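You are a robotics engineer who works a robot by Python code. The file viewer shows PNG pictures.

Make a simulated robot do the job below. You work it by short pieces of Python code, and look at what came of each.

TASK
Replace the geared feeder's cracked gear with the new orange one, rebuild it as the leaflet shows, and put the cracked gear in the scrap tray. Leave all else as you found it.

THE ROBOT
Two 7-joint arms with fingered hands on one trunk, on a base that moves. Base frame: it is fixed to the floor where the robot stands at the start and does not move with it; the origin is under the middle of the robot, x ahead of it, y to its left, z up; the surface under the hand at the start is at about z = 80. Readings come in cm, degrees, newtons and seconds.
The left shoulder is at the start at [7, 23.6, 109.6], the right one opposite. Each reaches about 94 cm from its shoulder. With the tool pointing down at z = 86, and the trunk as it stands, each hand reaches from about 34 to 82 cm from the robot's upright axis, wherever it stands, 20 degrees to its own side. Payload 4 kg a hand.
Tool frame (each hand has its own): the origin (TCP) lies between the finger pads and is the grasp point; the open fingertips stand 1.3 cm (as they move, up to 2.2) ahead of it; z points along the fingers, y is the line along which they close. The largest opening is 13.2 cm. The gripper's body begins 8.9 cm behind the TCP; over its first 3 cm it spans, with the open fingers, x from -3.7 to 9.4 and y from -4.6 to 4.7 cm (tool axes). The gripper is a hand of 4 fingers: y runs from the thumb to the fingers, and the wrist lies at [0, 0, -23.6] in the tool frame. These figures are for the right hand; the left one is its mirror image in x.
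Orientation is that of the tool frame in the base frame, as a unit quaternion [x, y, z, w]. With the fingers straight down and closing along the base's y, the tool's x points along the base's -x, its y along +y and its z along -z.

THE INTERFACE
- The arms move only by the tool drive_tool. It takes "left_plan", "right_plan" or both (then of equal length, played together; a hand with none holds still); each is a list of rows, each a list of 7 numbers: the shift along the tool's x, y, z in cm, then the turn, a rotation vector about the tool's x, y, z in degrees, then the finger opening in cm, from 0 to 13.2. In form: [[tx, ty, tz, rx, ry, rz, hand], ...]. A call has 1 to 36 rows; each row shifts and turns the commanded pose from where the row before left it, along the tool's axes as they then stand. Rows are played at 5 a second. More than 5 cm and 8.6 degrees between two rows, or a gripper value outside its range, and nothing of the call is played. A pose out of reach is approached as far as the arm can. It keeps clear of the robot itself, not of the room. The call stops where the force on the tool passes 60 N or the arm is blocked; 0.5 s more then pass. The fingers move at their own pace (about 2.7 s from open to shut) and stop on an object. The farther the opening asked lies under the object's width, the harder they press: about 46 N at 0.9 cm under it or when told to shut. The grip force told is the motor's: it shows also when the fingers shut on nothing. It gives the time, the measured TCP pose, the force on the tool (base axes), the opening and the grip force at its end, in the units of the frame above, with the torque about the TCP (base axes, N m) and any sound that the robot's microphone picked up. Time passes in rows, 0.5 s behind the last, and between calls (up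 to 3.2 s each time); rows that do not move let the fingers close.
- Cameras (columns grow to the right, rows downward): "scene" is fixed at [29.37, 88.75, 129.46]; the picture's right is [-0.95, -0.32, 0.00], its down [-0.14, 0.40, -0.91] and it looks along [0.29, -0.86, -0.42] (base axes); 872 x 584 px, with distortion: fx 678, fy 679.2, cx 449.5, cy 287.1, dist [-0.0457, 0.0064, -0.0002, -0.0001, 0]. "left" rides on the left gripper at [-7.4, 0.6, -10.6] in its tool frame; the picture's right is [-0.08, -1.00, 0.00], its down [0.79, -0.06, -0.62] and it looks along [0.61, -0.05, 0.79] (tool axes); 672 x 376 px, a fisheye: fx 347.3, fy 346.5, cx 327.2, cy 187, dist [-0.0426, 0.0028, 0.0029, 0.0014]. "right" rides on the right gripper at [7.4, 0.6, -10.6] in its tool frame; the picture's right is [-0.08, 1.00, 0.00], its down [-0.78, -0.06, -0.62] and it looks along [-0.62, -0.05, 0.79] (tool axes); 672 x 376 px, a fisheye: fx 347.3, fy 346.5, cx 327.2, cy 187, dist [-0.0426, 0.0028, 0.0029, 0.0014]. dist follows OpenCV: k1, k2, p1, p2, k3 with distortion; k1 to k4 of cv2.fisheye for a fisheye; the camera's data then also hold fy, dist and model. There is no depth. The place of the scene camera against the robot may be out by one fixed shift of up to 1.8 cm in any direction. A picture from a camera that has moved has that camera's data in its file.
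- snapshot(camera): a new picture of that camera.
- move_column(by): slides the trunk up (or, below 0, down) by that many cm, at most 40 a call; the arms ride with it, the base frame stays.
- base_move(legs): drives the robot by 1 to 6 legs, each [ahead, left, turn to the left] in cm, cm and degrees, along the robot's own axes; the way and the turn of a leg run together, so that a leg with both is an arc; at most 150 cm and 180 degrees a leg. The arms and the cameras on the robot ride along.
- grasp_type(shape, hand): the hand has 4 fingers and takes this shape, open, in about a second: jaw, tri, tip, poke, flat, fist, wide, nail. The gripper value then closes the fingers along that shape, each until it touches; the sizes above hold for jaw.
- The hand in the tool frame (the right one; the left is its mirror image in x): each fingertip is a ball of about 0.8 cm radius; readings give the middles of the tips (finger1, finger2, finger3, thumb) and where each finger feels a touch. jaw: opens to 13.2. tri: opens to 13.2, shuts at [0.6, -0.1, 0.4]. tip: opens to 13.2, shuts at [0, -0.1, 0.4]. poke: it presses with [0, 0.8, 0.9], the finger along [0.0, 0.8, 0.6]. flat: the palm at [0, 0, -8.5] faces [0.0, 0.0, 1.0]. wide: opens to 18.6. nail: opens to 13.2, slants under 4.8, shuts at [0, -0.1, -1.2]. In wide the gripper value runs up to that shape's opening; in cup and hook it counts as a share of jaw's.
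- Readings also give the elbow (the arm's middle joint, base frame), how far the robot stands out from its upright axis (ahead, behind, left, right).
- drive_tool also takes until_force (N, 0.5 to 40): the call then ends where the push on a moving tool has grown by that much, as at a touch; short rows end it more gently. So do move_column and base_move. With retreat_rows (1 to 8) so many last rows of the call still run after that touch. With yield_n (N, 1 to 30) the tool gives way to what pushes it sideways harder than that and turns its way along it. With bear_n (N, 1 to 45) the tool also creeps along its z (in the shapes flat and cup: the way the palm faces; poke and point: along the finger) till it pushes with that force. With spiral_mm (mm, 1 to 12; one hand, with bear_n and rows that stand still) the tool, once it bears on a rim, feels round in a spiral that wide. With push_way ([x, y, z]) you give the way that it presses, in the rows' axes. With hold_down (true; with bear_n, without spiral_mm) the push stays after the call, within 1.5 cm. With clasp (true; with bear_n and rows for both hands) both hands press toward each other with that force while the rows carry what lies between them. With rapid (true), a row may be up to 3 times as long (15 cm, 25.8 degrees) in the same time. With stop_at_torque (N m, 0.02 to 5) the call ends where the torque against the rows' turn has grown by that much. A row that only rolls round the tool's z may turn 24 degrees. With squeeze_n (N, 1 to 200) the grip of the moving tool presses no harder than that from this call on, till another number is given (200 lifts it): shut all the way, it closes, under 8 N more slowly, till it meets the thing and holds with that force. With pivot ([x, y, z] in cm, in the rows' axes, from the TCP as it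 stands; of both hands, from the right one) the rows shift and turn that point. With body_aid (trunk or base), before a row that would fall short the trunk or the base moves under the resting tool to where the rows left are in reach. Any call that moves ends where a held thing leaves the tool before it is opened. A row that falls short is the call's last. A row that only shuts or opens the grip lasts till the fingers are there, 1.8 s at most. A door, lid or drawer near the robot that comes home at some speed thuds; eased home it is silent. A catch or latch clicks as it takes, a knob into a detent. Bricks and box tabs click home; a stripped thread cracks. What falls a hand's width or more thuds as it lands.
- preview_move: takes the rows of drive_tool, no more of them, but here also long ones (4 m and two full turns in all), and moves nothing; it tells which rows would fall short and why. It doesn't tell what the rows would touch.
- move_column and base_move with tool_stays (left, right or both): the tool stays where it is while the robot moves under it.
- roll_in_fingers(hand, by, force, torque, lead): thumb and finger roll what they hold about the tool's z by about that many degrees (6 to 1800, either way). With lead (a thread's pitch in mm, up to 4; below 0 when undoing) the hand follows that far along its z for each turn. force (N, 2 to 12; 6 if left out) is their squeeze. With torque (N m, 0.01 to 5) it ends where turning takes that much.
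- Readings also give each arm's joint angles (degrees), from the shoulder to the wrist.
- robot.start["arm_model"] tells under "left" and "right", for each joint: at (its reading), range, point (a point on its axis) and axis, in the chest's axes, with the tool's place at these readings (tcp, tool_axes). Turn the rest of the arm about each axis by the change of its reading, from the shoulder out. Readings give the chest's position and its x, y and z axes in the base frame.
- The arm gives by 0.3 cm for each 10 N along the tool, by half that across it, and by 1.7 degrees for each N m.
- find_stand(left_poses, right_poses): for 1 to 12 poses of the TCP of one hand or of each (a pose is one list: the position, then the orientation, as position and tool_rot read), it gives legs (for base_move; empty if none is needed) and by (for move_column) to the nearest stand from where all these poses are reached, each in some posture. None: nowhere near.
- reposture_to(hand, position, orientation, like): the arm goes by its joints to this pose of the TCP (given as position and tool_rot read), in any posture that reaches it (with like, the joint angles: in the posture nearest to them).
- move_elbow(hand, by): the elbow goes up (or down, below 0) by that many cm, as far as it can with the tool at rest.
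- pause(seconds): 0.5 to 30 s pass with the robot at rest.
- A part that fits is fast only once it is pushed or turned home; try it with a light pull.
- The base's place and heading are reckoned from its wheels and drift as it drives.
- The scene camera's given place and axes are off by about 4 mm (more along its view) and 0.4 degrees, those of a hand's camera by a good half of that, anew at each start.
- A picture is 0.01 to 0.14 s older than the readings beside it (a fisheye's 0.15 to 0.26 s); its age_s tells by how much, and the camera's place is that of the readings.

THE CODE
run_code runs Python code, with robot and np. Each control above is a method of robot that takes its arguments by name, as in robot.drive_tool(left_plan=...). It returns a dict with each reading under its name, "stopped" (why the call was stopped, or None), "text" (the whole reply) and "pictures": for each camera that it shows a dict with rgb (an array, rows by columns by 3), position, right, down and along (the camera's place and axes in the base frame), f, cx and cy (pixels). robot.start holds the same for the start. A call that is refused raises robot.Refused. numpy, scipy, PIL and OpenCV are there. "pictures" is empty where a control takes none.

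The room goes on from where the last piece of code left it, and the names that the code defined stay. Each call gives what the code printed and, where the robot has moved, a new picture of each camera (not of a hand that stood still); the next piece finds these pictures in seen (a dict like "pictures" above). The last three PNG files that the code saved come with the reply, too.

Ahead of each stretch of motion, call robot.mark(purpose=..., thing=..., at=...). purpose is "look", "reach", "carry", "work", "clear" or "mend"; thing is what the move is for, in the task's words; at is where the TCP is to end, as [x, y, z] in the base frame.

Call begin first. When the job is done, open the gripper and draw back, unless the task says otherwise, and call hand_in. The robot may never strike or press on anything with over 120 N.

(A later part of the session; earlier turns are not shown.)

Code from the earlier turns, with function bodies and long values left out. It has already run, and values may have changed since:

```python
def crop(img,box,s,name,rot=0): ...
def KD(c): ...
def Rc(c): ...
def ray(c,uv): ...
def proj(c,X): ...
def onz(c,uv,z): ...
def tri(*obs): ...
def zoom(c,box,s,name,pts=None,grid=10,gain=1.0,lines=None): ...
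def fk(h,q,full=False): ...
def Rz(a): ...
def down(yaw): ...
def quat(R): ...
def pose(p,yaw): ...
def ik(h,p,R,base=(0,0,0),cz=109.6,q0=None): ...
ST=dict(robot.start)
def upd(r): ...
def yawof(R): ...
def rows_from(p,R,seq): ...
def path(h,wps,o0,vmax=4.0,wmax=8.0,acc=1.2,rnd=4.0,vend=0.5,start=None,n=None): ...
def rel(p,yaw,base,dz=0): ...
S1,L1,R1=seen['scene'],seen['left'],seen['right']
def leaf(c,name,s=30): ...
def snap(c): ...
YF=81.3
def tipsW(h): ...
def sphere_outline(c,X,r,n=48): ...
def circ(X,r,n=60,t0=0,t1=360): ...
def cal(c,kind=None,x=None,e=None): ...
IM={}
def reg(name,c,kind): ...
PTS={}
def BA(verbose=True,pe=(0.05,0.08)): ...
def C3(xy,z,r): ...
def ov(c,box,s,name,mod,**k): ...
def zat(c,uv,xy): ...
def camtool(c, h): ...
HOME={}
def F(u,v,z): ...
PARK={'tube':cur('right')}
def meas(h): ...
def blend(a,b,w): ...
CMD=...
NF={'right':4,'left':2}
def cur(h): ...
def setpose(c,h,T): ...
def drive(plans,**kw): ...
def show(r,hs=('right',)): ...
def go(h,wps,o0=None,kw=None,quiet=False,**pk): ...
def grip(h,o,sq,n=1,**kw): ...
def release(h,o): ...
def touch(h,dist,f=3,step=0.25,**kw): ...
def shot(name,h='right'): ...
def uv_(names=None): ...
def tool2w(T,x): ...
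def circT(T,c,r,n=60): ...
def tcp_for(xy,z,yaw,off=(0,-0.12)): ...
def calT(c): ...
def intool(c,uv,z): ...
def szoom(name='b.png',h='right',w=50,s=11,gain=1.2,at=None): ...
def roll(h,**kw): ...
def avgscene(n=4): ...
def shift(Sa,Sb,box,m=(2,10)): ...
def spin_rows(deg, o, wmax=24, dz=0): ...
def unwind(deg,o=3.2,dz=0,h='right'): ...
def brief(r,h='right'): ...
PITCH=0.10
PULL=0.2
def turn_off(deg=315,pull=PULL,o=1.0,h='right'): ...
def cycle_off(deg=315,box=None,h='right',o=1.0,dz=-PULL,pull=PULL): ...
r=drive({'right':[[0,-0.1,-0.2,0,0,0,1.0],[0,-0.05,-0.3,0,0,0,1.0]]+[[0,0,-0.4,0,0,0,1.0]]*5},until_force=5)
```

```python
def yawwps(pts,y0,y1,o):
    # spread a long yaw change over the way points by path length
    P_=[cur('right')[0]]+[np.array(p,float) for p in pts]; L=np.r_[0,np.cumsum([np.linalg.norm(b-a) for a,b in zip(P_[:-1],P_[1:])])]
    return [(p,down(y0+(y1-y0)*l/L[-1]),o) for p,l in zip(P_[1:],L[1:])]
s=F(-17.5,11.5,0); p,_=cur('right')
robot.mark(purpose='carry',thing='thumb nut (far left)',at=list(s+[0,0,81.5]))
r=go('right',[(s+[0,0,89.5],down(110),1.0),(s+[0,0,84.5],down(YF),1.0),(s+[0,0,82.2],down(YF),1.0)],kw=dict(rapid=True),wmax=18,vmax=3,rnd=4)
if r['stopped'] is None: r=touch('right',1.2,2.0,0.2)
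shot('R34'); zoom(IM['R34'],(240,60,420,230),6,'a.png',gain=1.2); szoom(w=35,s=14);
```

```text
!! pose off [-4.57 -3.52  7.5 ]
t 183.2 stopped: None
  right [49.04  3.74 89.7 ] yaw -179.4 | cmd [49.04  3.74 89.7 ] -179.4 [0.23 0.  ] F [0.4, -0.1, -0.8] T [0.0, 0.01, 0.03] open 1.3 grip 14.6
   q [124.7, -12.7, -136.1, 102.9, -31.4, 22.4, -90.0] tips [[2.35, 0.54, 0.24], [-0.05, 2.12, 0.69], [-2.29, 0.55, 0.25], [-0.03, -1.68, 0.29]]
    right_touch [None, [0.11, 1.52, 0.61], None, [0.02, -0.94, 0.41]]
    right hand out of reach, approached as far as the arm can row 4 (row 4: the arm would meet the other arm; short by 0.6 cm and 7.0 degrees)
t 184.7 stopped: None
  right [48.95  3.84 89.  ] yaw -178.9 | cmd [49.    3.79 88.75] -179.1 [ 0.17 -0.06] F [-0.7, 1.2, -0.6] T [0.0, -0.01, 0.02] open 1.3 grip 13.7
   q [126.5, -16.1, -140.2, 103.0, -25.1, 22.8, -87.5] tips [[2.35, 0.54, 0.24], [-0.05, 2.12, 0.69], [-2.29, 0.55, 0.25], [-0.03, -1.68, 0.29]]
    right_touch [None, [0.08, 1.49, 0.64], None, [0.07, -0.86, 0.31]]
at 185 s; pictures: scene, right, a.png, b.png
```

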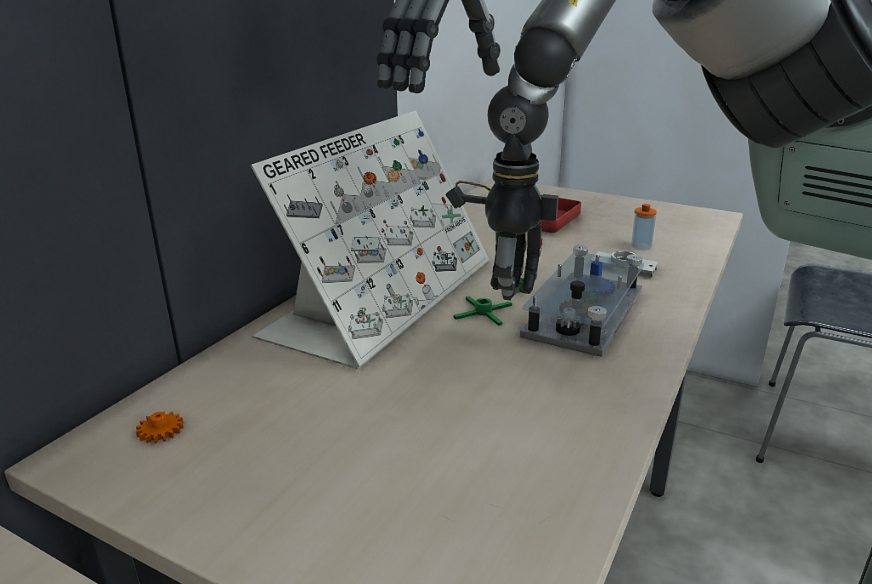

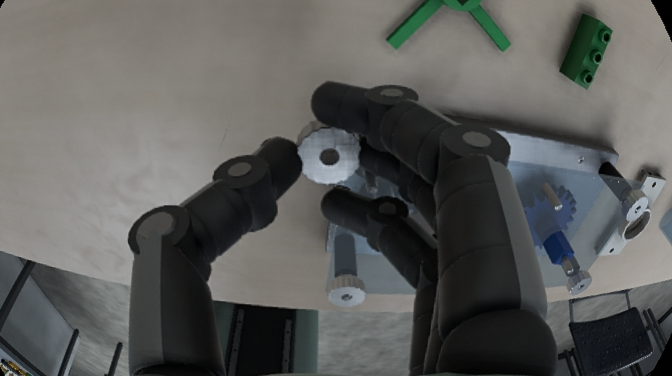

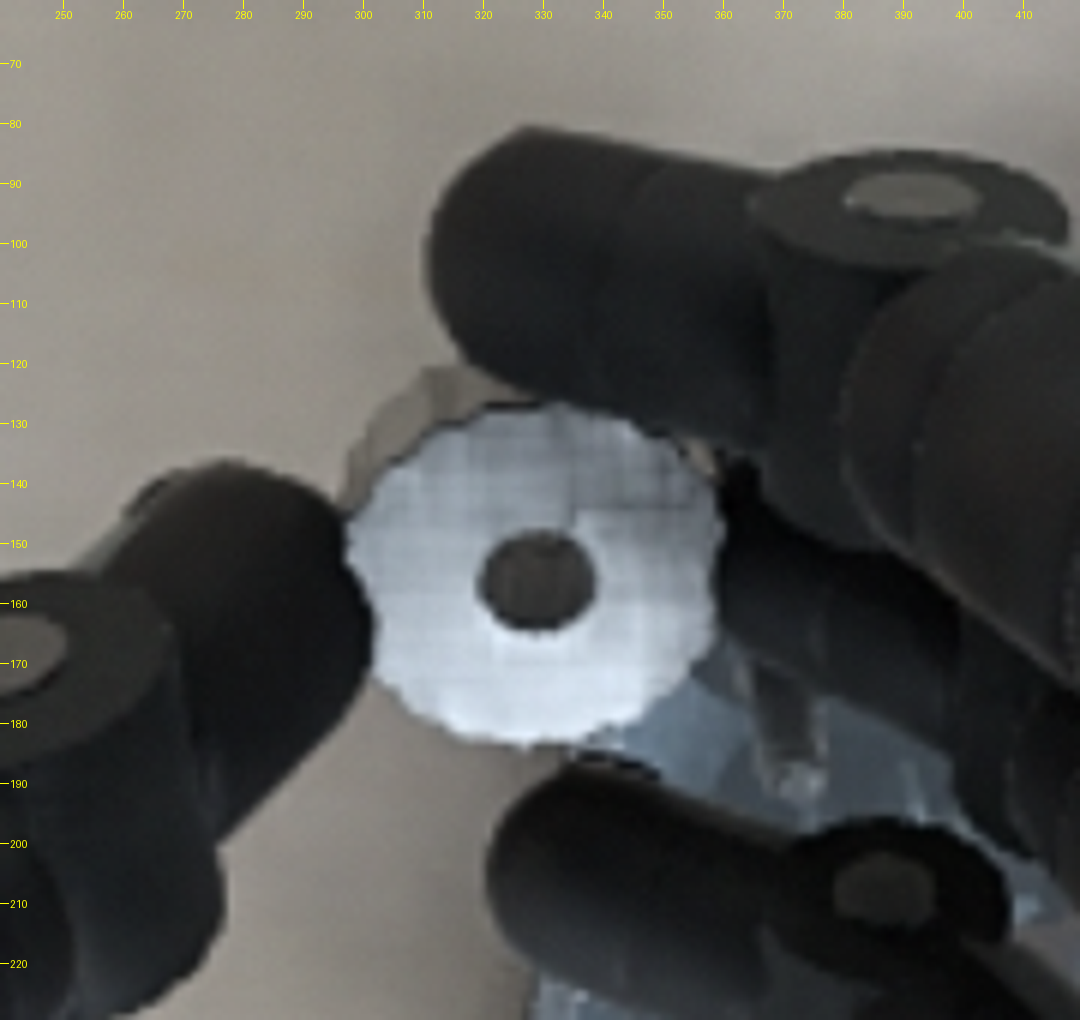

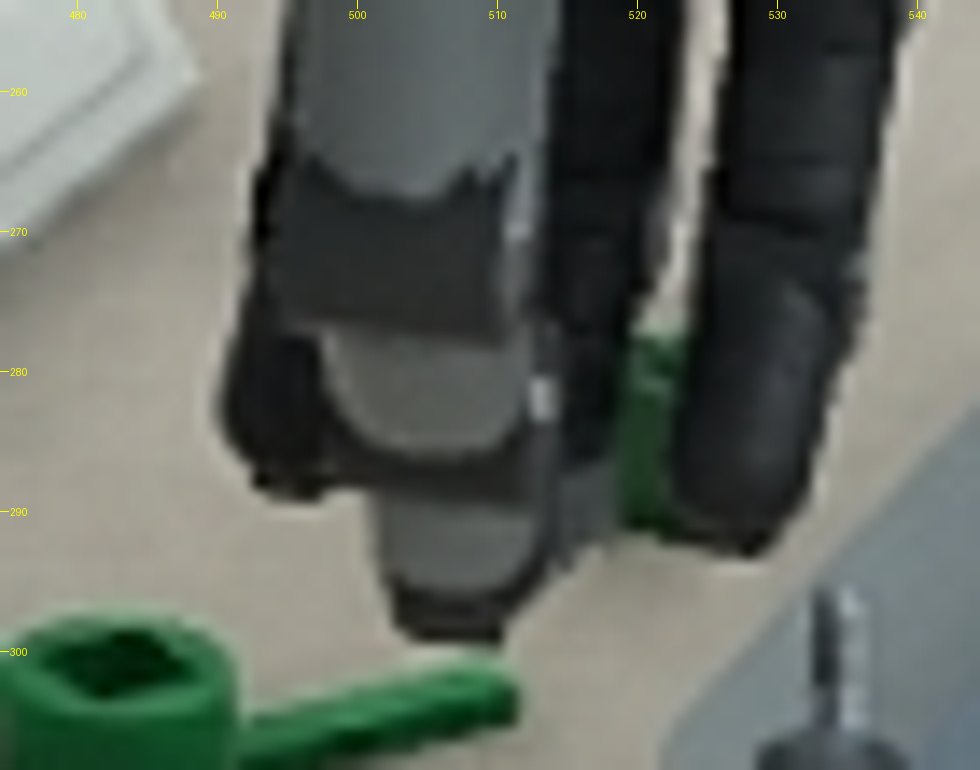

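```python
_drive=drive
def drive(plans,**kw):
    r=_drive(plans,**kw)
    for k in r:
        if 'out of reach' in k and r['stopped'] is None: r['stopped']='SHORT: '+str(r[k])
    return r
zoom(IM['R23'],(612,245,662,292),16,'a.png',gain=1.5)
Sc=cal(S1)
for z in (81.8,82.0,82.2): print(z,onz(Sc,(157.3,415),z))
GN=onz(Sc,(157.3,415),82.0)
mod=[C3(GN,82.0,0.95),C3(GN,80.8,0.95),C3(GN,80.8,2.8),C3(GN,80.0,2.8)]
ov(S1,(125,400,195,450),14,'b.png',mod)
zoom(IM['R23'],(612,245,662,292),16,'a.png',gain=1.5,lines=[proj(cal(IM['R23']),m) for m in mod])
CMD['right']=meas('right'); NF['right']=1
lrows=path('left',[((64,33,108),down(25),8),((76,39,95),down(81),6)],13.2,rnd=10)
rrows=path('right',[(s+[0,0,89],down(110),1.0),(s+[0,0,84.5],down(YF),1.0),(s+[0,0,82.2],down(YF),1.0)],1.0,vmax=3)
print(len(lrows),len(rrows))
n=max(len(lrows),len(rrows)+3)
rrows=[[0,0,0,0,0,0,1.0]]*(n-len(rrows))+rrows; lrows=path('left',[((64,33,108),down(25),8),((76,39,95),down(81),6)],13.2,rnd=10,n=n)
print(robot.preview_move(left_plan=lrows,right_plan=rrows)['text'])
```

```text
81.8 [83.06 37.85 81.8 ]
82.0 [82.83 38.06 82.  ]
82.2 [82.6  38.28 82.2 ]
16 15
every row is in reach
left fingertips at the last pose, as now bent (base frame): [[69.1, 42.6, 94.4], [68.7, 40.3, 94.5], [68.4, 38.0, 94.5], [83.5, 38.0, 94.6]]
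right fingertips at the last pose, as now bent (base frame): [[52.7, 5.1, 81.8], [51.6, 7.6, 81.4], [53.4, 9.6, 81.9], [55.2, 7.0, 81.8]]
at 185 s; pictures: scene, b.png, a.png
```

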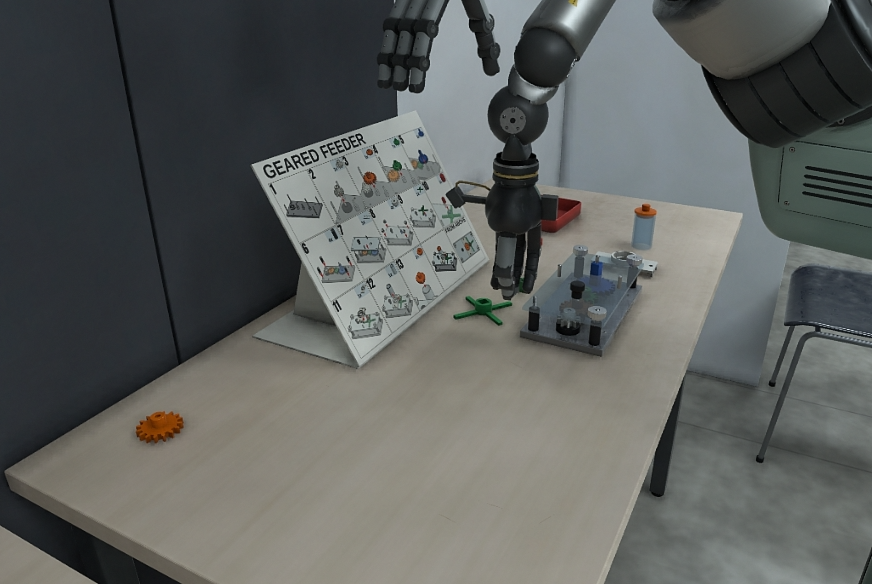

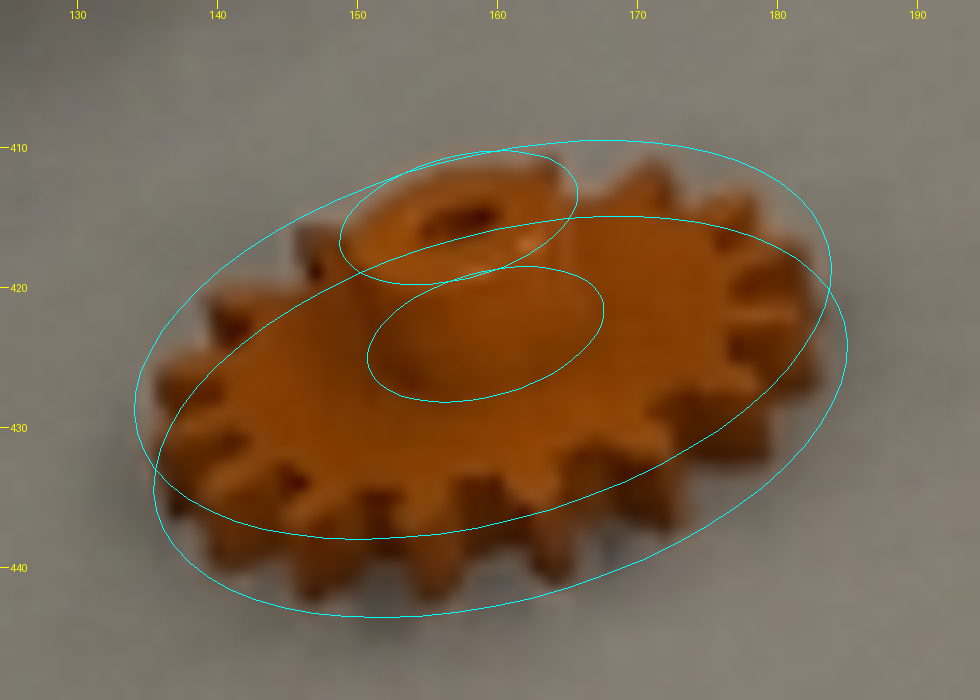

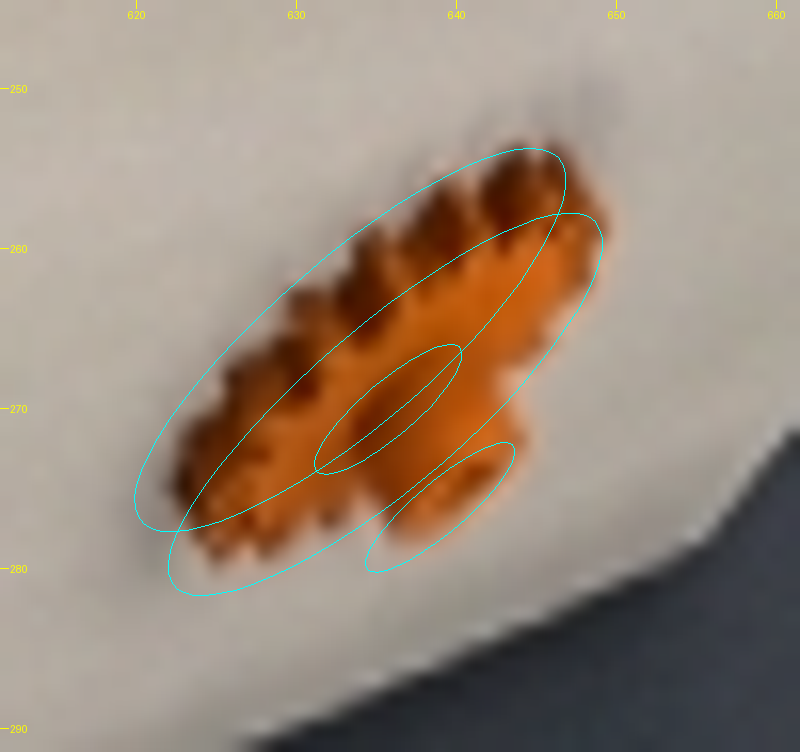

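```python
robot.mark(purpose='carry',thing='thumb nut (far left); left hand on its way to the new orange gear',at=list(s+[0,0,81.5]))
r=drive({'left':lrows,'right':rrows}); show(r,('left','right'))
if r['stopped'] is None and cur('right')[0][2]<82.6: r=touch('right',1.2,2.0,0.2)
shot('R34'); zoom(IM['R34'],(240,60,420,230),6,'a.png',gain=1.2); szoom(w=35,s=14);
```

```text
t 189.5 stopped: None
  left [75.91 39.11 94.87] yaw 81.1 | cmd [75.97 39.04 94.96] 81.0 [ 0.05 -0.  ] F [0.2, 0.6, -0.1] T [0.0, 0.01, -0.03] open 6.08 grip 0.0
   q [119.4, 54.7, -135.1, 80.1, -72.3, 19.3, -54.3] tips [[-2.29, 3.92, 0.66], [-0.08, 3.93, 0.64], [2.29, 3.98, 0.52], [-0.11, -4.05, 0.38]]
  right [53.68  7.27 82.12] yaw 81.2 | cmd [53.65  7.26 82.16] 81.3 [0.01 0.08] F [-0.4, -0.4, 0.2] T [0.0, -0.02, 0.01] open 1.31 grip 12.5
   q [95.9, -10.8, -119.0, 79.5, -61.0, 10.7, -12.3] tips [[2.3, 0.88, 0.26], [0.0, 1.97, 0.58], [-2.32, 0.81, 0.42], [0.03, -1.66, 0.35]]
    right_touch [None, [0.09, 1.31, 0.63], None, [0.11, -0.95, 0.39]]
t 190.9 stopped: stopped in row 4 (right hand): the force on the tool changed by as much as was asked; the commanded pose now lies on the row's line, as far along as the tool got
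  right [53.69  7.29 81.65] yaw 81.2 | cmd [53.66  7.27 81.64] 81.3 [0.01 0.11] F [-0.1, -0.4, -0.1] T [-0.01, -0.03, 0.0] open 1.13 grip 9.0
   q [95.3, -11.1, -119.3, 78.9, -60.7, 10.5, -12.5] tips [[2.28, 0.73, 0.31], [-0.05, 1.98, 0.76], [-2.26, 0.79, 0.38], [0.03, -1.66, 0.35]]
    right_touch [None, [0.17, 1.49, 0.73], None, [0.12, -1.0, 0.36]]
at 191 s; pictures: scene, right, left, a.png, b.png
```

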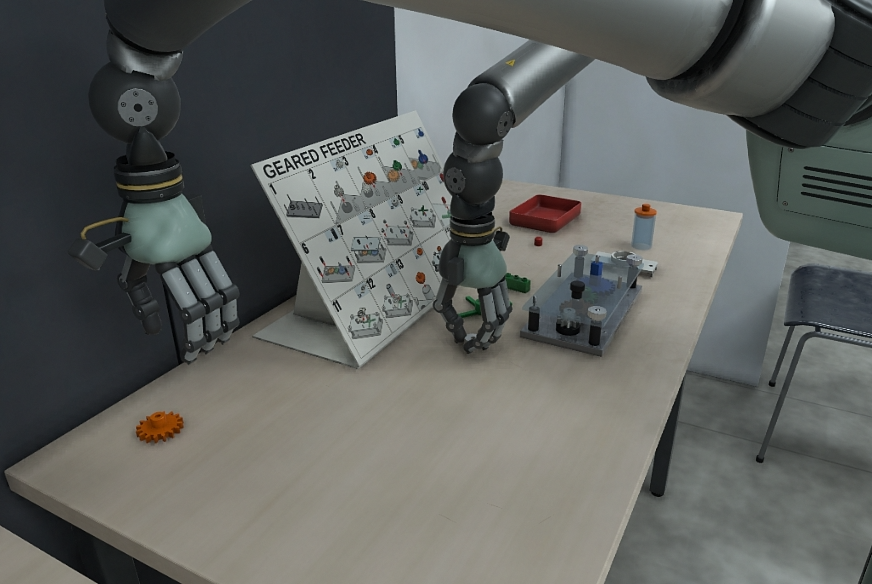

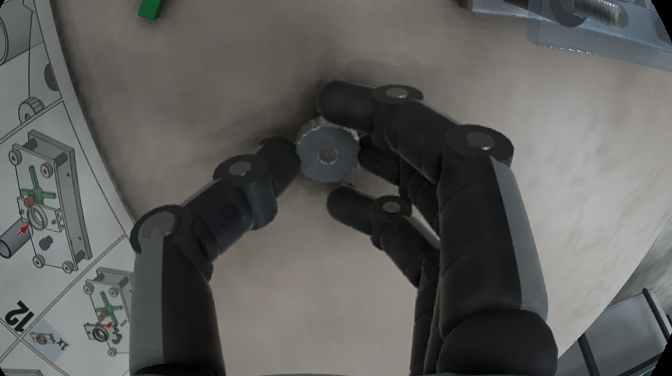

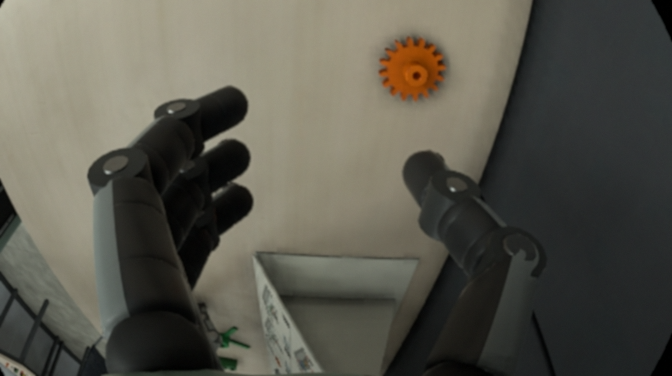

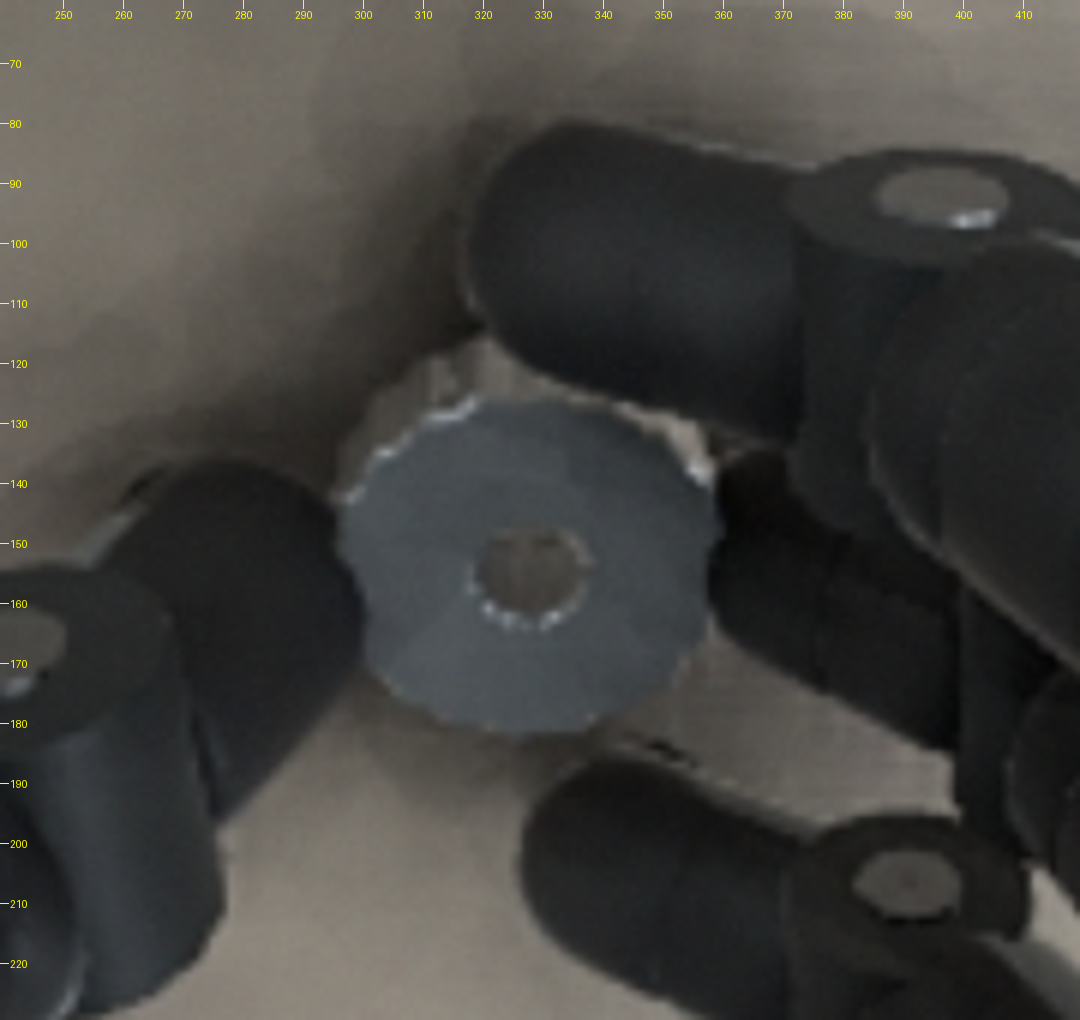

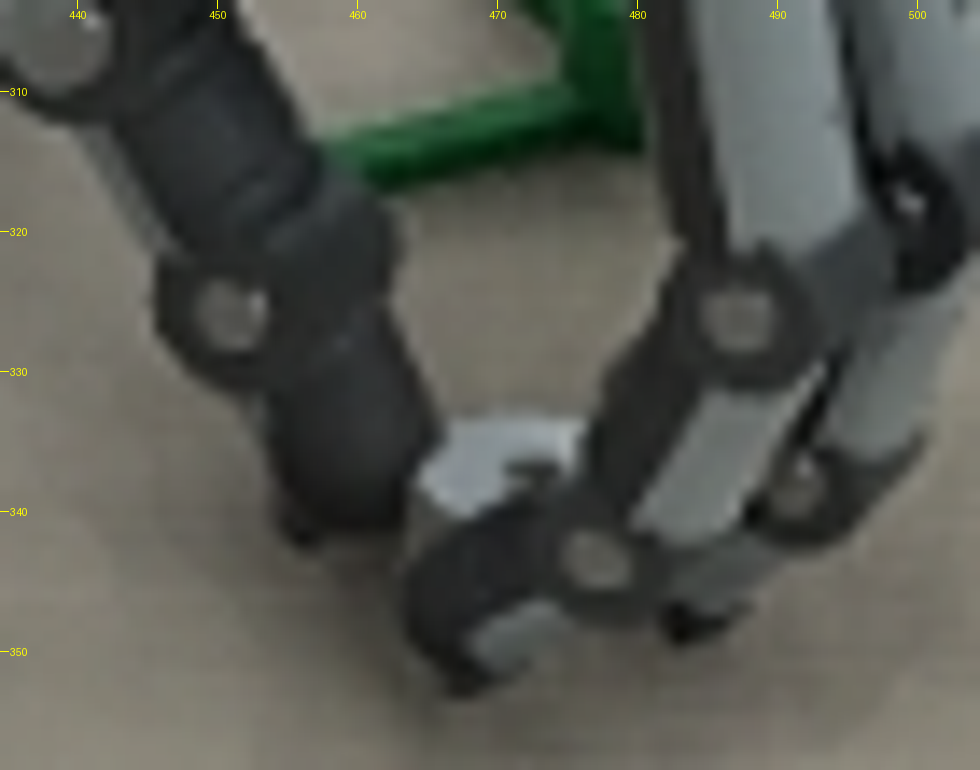

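```python
PARK['A']=cur('right')
robot.mark(purpose='clear',thing='thumb nut (far left)',at=list(PARK['A'][0]))
release('right',3.4); shot('RA'); zoom(IM['RA'],(240,60,420,230),5,'b.png',gain=1.2)
BASE=(5.99,15.81,-22.7); CZ=124.5
for k in 'ABCD':
    q,e,mg=ik('right',[*PTS[k][:2],86.8],down(40),BASE,CZ,q0=ST['right_joint angles']); print(k,np.round(q),'j7+yaw',round(q[6]+40))
YS={'A':-85,'B':-70}
p,_=cur('right'); g=np.array([*PTS['B'][:2],88.3])
robot.mark(purpose='reach',thing='thumb nut (near left)',at=[g[0],g[1],86.7])
wps=[((p[0],p[1],89.5),down(65),3.4),(g+[0,0,2.0],down(-62),3.4),(g,down(YS['B']),3.4)]
rows=path('right',wps,3.4,wmax=18,vmax=3.5,rnd=3.5); print(robot.preview_move(right_plan=rows)['text'].split('\n')[0])
r=drive({'right':rows},rapid=True); show(r)
r=upd(robot.pause(seconds=0.5))
c=shot('R35'); ov(c,(240,60,420,230),6,'a.png',[C3(PTS['B'],86.52,1.2),C3(PTS['B'],86.52,0.35)],gain=1.2)
```

```text
t 192.3 stopped: None
  right [53.64  7.25 81.66] yaw 81.2 | cmd [53.66  7.27 81.64] 81.3 [0.01 0.11] F [-0.4, -0.6, 0.5] T [-0.02, 0.0, -0.02] open 3.45 grip 0.1
   q [95.3, -11.0, -119.3, 79.1, -60.7, 10.4, -12.5] tips [[2.32, 2.43, 0.61], [-0.01, 2.63, 0.52], [-2.3, 2.4, 0.46], [0.03, -2.69, 0.27]]
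    right_mean force [0.13, 0.06, 0.29]
A [ 103.    4. -117.  105.  -62.    6.   37.] j7+yaw 77
B [ 104.    4. -116.  123.  -61.   -1.   52.] j7+yaw 92
C [ 103.   36. -120.  111.  -66.    2.   10.] j7+yaw 50
D [ 103.   45. -121.  130.  -67.   -6.   19.] j7+yaw 59
every row is in reach
t 195.1 stopped: None
  right [36.74  3.12 88.16] yaw -69.9 | cmd [36.72  3.04 88.27] -70.0 [-0.07 -0.05] F [-0.3, 0.5, -0.6] T [0.0, -0.01, -0.03] open 3.47 grip 0.0
   q [100.7, 6.7, -109.5, 123.5, -69.2, -0.9, 162.0] tips [[2.17, 2.59, 0.52], [-0.02, 2.5, 0.45], [-2.33, 2.52, 0.54], [0.03, -2.69, 0.27]]
at 196 s; pictures: scene, right, b.png, a.png
```

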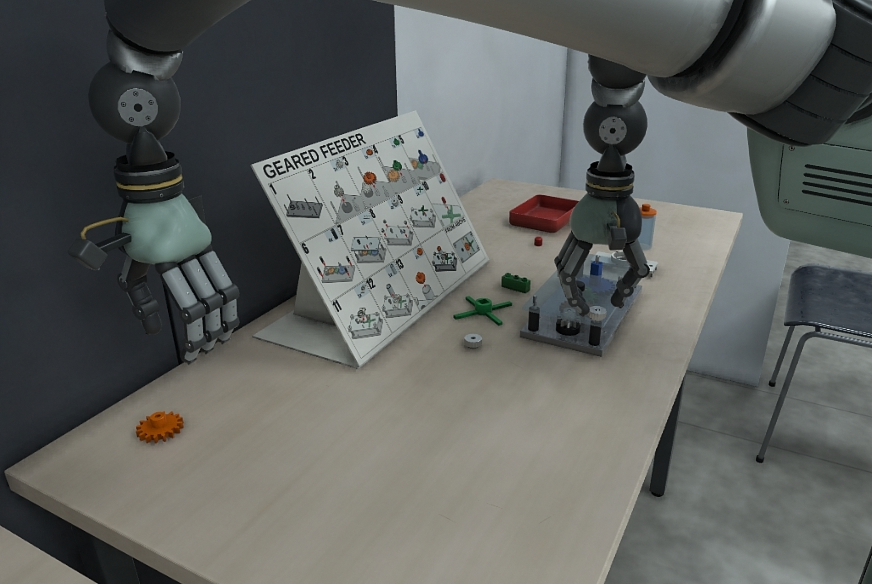

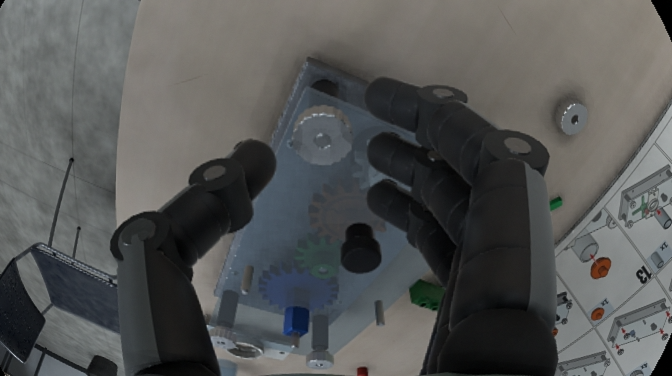

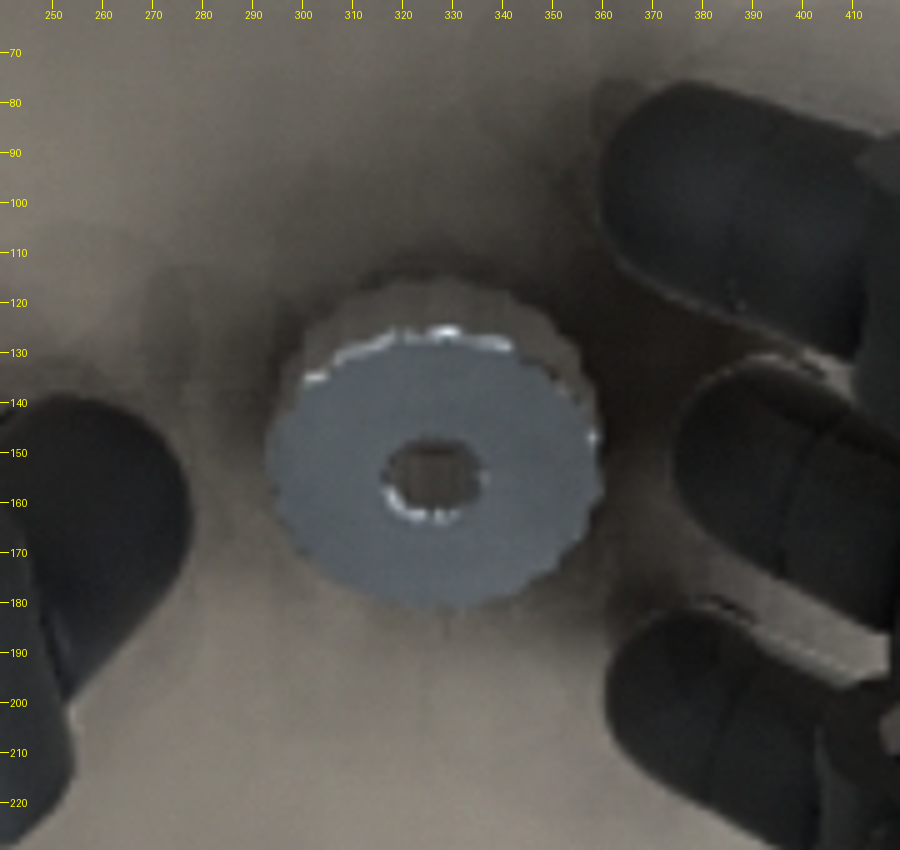

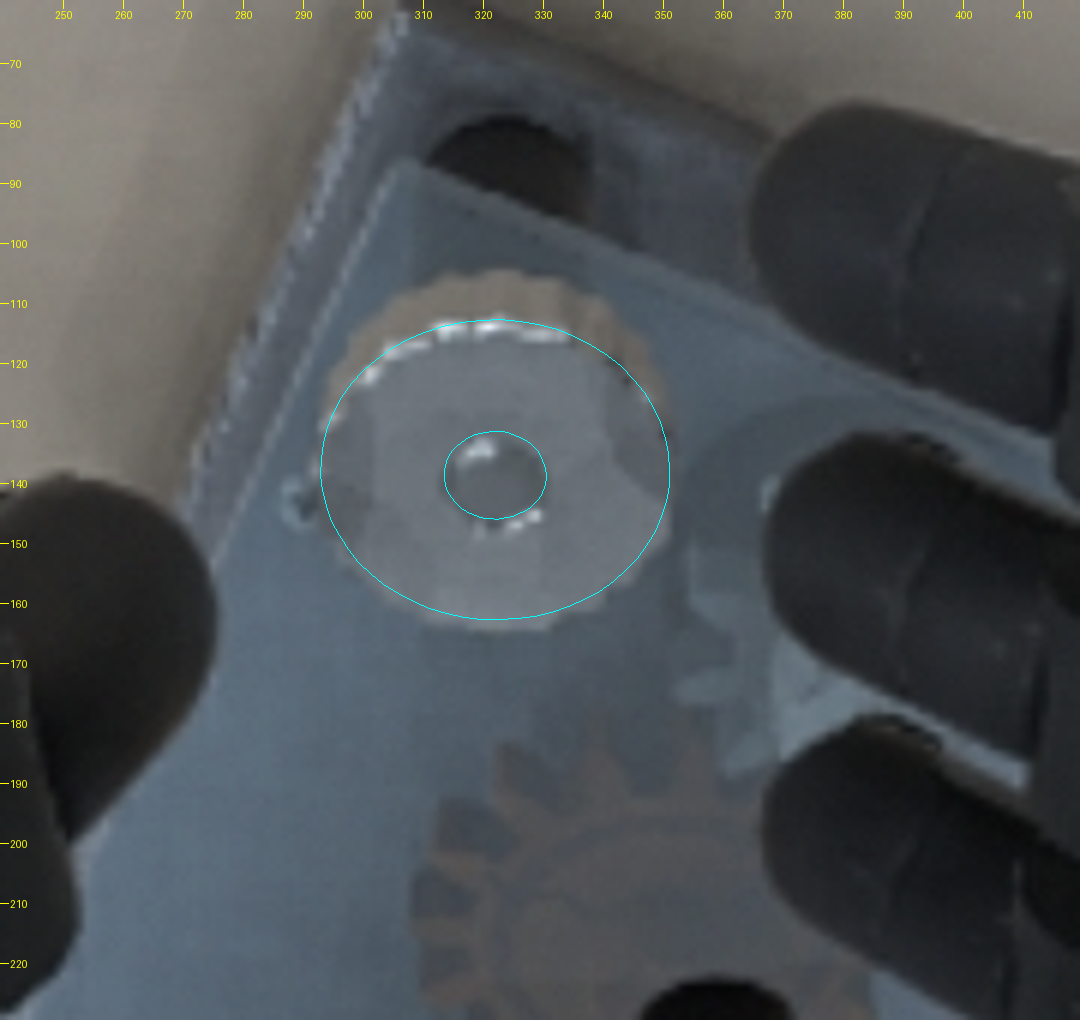

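```python
def unscrew(k,name,n=5,z=86.68,deg=320):
    p,R=cur('right'); g=np.array([p[0],p[1],z])
    r=go('right',[(g,R,3.2)],kw=dict(until_force=3),quiet=True); brief(r)
    if r['stopped']: return r,'stop'
    robot.mark(purpose='work',thing=name,at=list(g))
    for i in range(n):
        if i>0:
            r=unwind(-deg,dz=-0.02)
            if r['stopped']: brief(r); return r,'stop'
        r=drive({'right':[[0,0,0,0,0,0,1.0]]*3},squeeze_n=14)
        if ST['right_finger_force']<5: r=upd(robot.pause(seconds=0.6))
        if ST['right_finger_force']<5: brief(r); return r,'nogrip'
        last=i==n-1
        rows=spin_rows(deg,1.0,23); rise=PITCH*deg/360
        rows[0][2]=-rise*0.6; rows[-1][2]=-rise*0.4-(PULL if last else 0)
        if last: rows+=[[0,0,0,0,0,0,1.0]]*3
        r=drive({'right':rows},stop_at_torque=0.6); brief(r)
        if r['stopped']: return r,'stop'
    return r,('free' if r['right_mean force'][2]>-1.0 else 'on')
robot.mark(purpose='reach',thing='thumb nut (near left)',at=[*PTS['B'][:2],86.7])
r,st=unscrew('B','thumb nut (near left)'); print(st)
shot('R36'); zoom(IM['R36'],(240,60,420,230),6,'a.png',gain=1.0); szoom(w=35,s=14);
```

```text
t 196.7 None p [36.66, 2.92, 86.55] cmd [36.71  3.02 86.65] Fmean None F [0.0, -0.1, 0.9] T [-0.01, 0.0, -0.01] grip 0.0 touch None j7 161.0 
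t 201.9 None p [36.5, 3.12, 86.66] cmd [36.67  3.04 86.73] Fmean None F [-1.0, 1.3, 1.0] T [-0.01, -0.07, -0.02] grip 13.6 touch [None, [0.05, 1.49, 0.64], None, [0.15, -0.96, 0.3]] j7 -150.7 
t 212.0 None p [36.63, 3.13, 86.78] cmd [36.68  3.05 86.8 ] Fmean None F [-1.7, 2.0, 1.8] T [0.03, -0.04, -0.03] grip 14.5 touch [None, [0.04, 1.4, 0.62], None, [-0.02, -1.03, 0.31]] j7 -150.6 
t 221.7 None p [36.55, 3.01, 86.94] cmd [36.64  3.04 86.89] Fmean None F [-1.7, 3.1, -0.2] T [0.01, -0.07, -0.02] grip 13.6 touch [None, [0.11, 1.45, 0.66], None, [-0.11, -0.98, 0.29]] j7 -150.6 
t 231.6 None p [36.54, 3.18, 87.04] cmd [36.63  3.05 86.98] Fmean None F [-0.7, 2.3, -1.1] T [0.03, -0.05, -0.01] grip 14.3 touch [None, [-0.05, 1.36, 0.58], None, [-0.02, -1.12, 0.32]] j7 -150.5 
t 241.7 None p [36.55, 3.08, 87.2] cmd [36.62  3.06 87.23] Fmean [-1.69, 1.25, -0.31] F [-1.8, 1.7, -0.6] T [0.0, 0.01, -0.04] grip 14.1 touch [None, [0.03, 1.58, 0.61], None, [-0.07, -0.96, 0.23]] j7 -150.9 
free
at 242 s; pictures: scene, right, a.png, b.png
```

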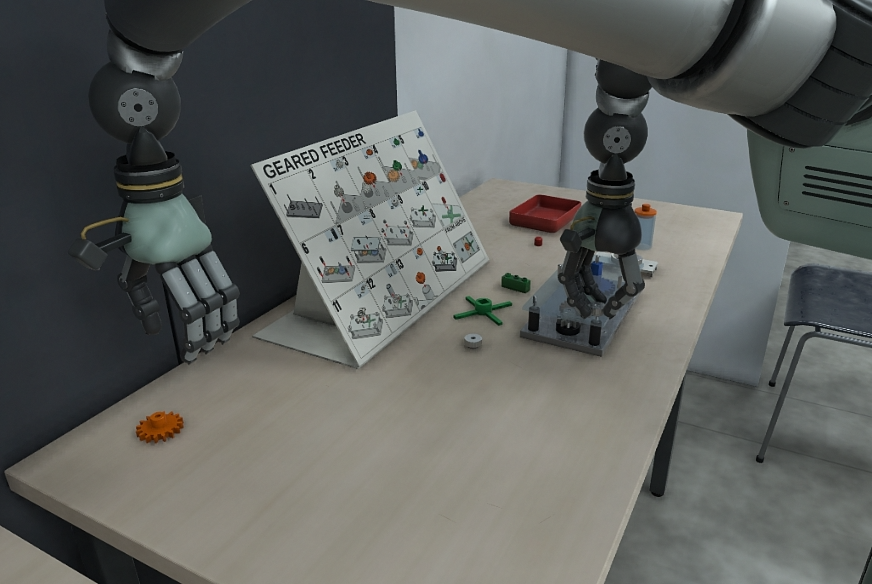

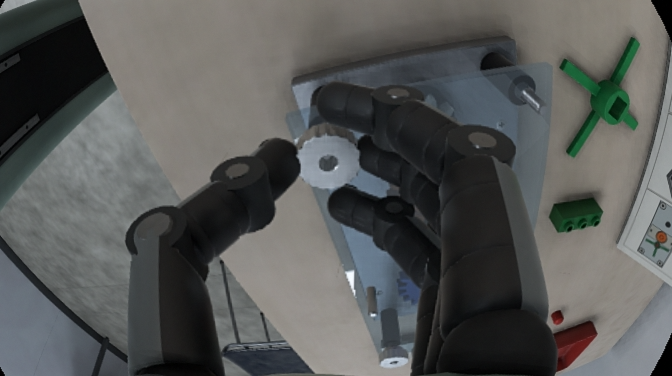

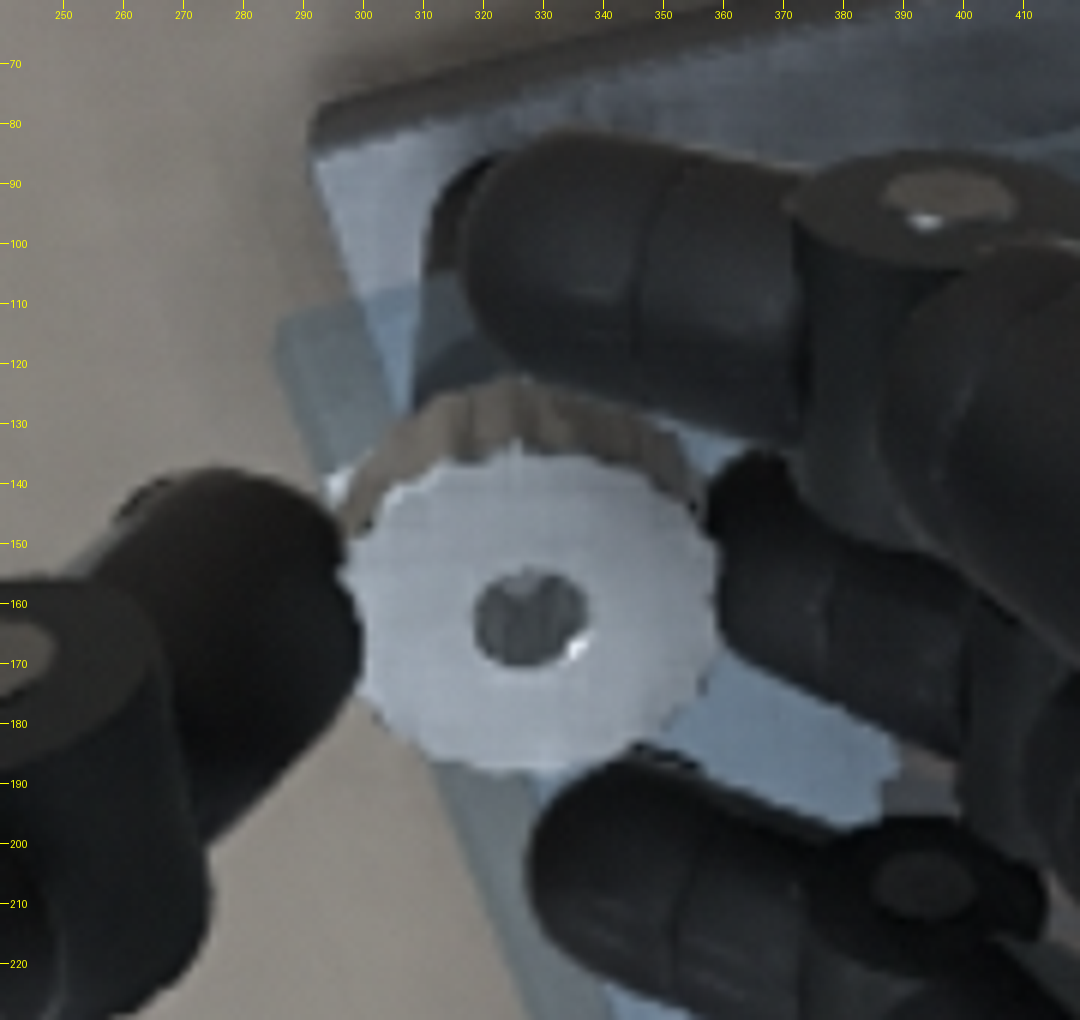

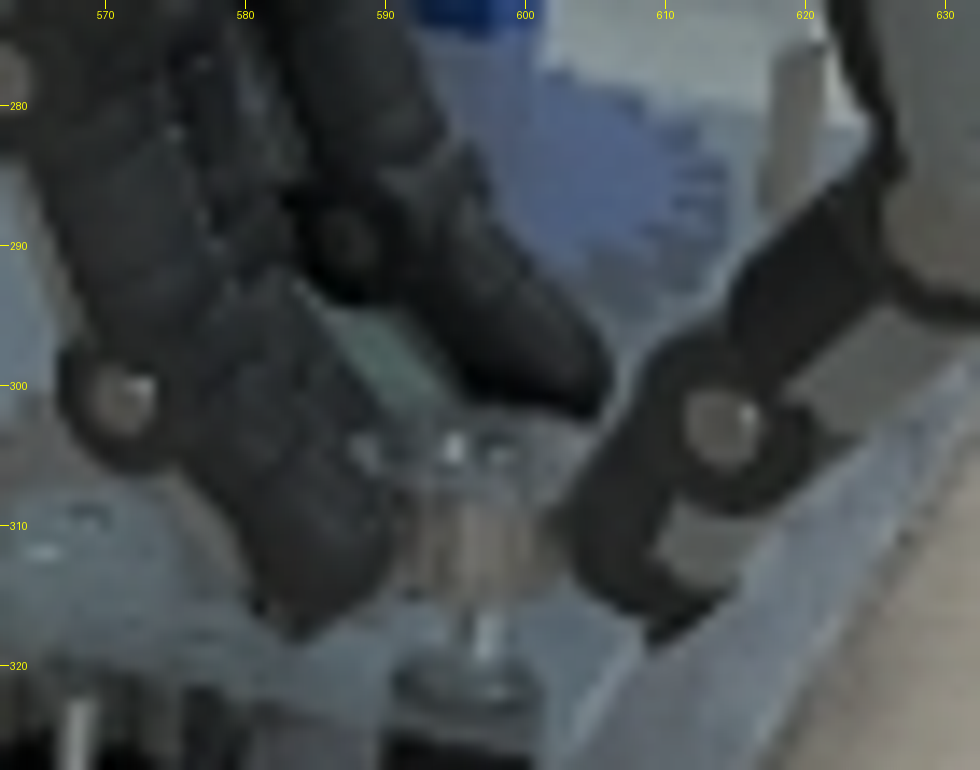

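```python
def nut_away(k,name,s,ymid):
    HOME[k]=cur('right')
    robot.mark(purpose='carry',thing=name,at=list(s+[0,0,81.6]))
    r=drive({'right':[[0,-0.1,-0.2,0,0,0,1.0],[0,-0.05,-0.3,0,0,0,1.0]]+[[0,0,-0.5,0,0,0,1.0]]*4},until_force=5); brief(r)
    if r['stopped'] or ST['right_finger_force']<4: return r
    shot('RL'+k)
    p,_=cur('right'); a=p+0.5*(s+[0,0,89.7]-p)
    rows=path('right',[(a,down(ymid),1.0),(s+[0,0,89.3],down(YF+10),1.0),(s+[0,0,84.5],down(YF),1.0),(s+[0,0,82.3],down(YF),1.0)],1.0,wmax=18,vmax=3,rnd=4)
    t=robot.preview_move(right_plan=rows)['text'].split('\n')[0]; print(t)
    if not t.startswith('every'): return r
    r=drive({'right':rows},rapid=True); brief(r)
    if r['stopped'] is None: r=touch('right',1.2,2.0,0.2)
    return r
r=nut_away('B','thumb nut (near left)',F(-23.5,11.5,0),170)
shot('R37'); zoom(IM['R37'],(240,60,420,230),6,'a.png',gain=1.2); szoom(w=35,s=14);
```

```text
t 243.4 None p [36.51, 3.13, 89.71] cmd [36.49  3.12 89.73] Fmean None F [0.5, -0.1, -0.3] T [0.03, 0.01, 0.01] grip 14.0 touch [None, [-0.02, 1.67, 0.55], None, [0.0, -0.99, 0.28]] j7 -150.0 
every row is in reach
t 246.5 None p [54.65, 13.11, 82.34] cmd [54.54 13.18 82.31] Fmean None F [-0.2, -0.1, -0.6] T [-0.01, 0.0, 0.0] grip 13.5 touch [None, [-0.03, 1.5, 0.59], None, [0.0, -0.94, 0.3]] j7 -12.9 
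t 248.2 stopped: stopped in row 6 (right hand): the force on the tool changed by as much as was asked; the commanded pose now lies on the row's line, as far along as the tool got
  right [54.62 13.12 81.46] yaw 81.4 | cmd [54.56 13.17 81.47] 81.3 [0.08 0.05] F [-0.4, 0.0, 0.0] T [-0.04, 0.03, 0.02] open 1.29 grip 13.8
   q [92.4, -19.9, -117.3, 68.9, -63.9, 11.5, -13.3] tips [[2.34, 0.58, 0.27], [0.01, 2.02, 0.63], [-2.26, 0.65, 0.25], [-0.06, -1.68, 0.38]]
    right_touch [None, [0.05, 1.45, 0.59], None, [-0.09, -0.99, 0.46]]
at 248 s; pictures: scene, right, a.png, b.png
```

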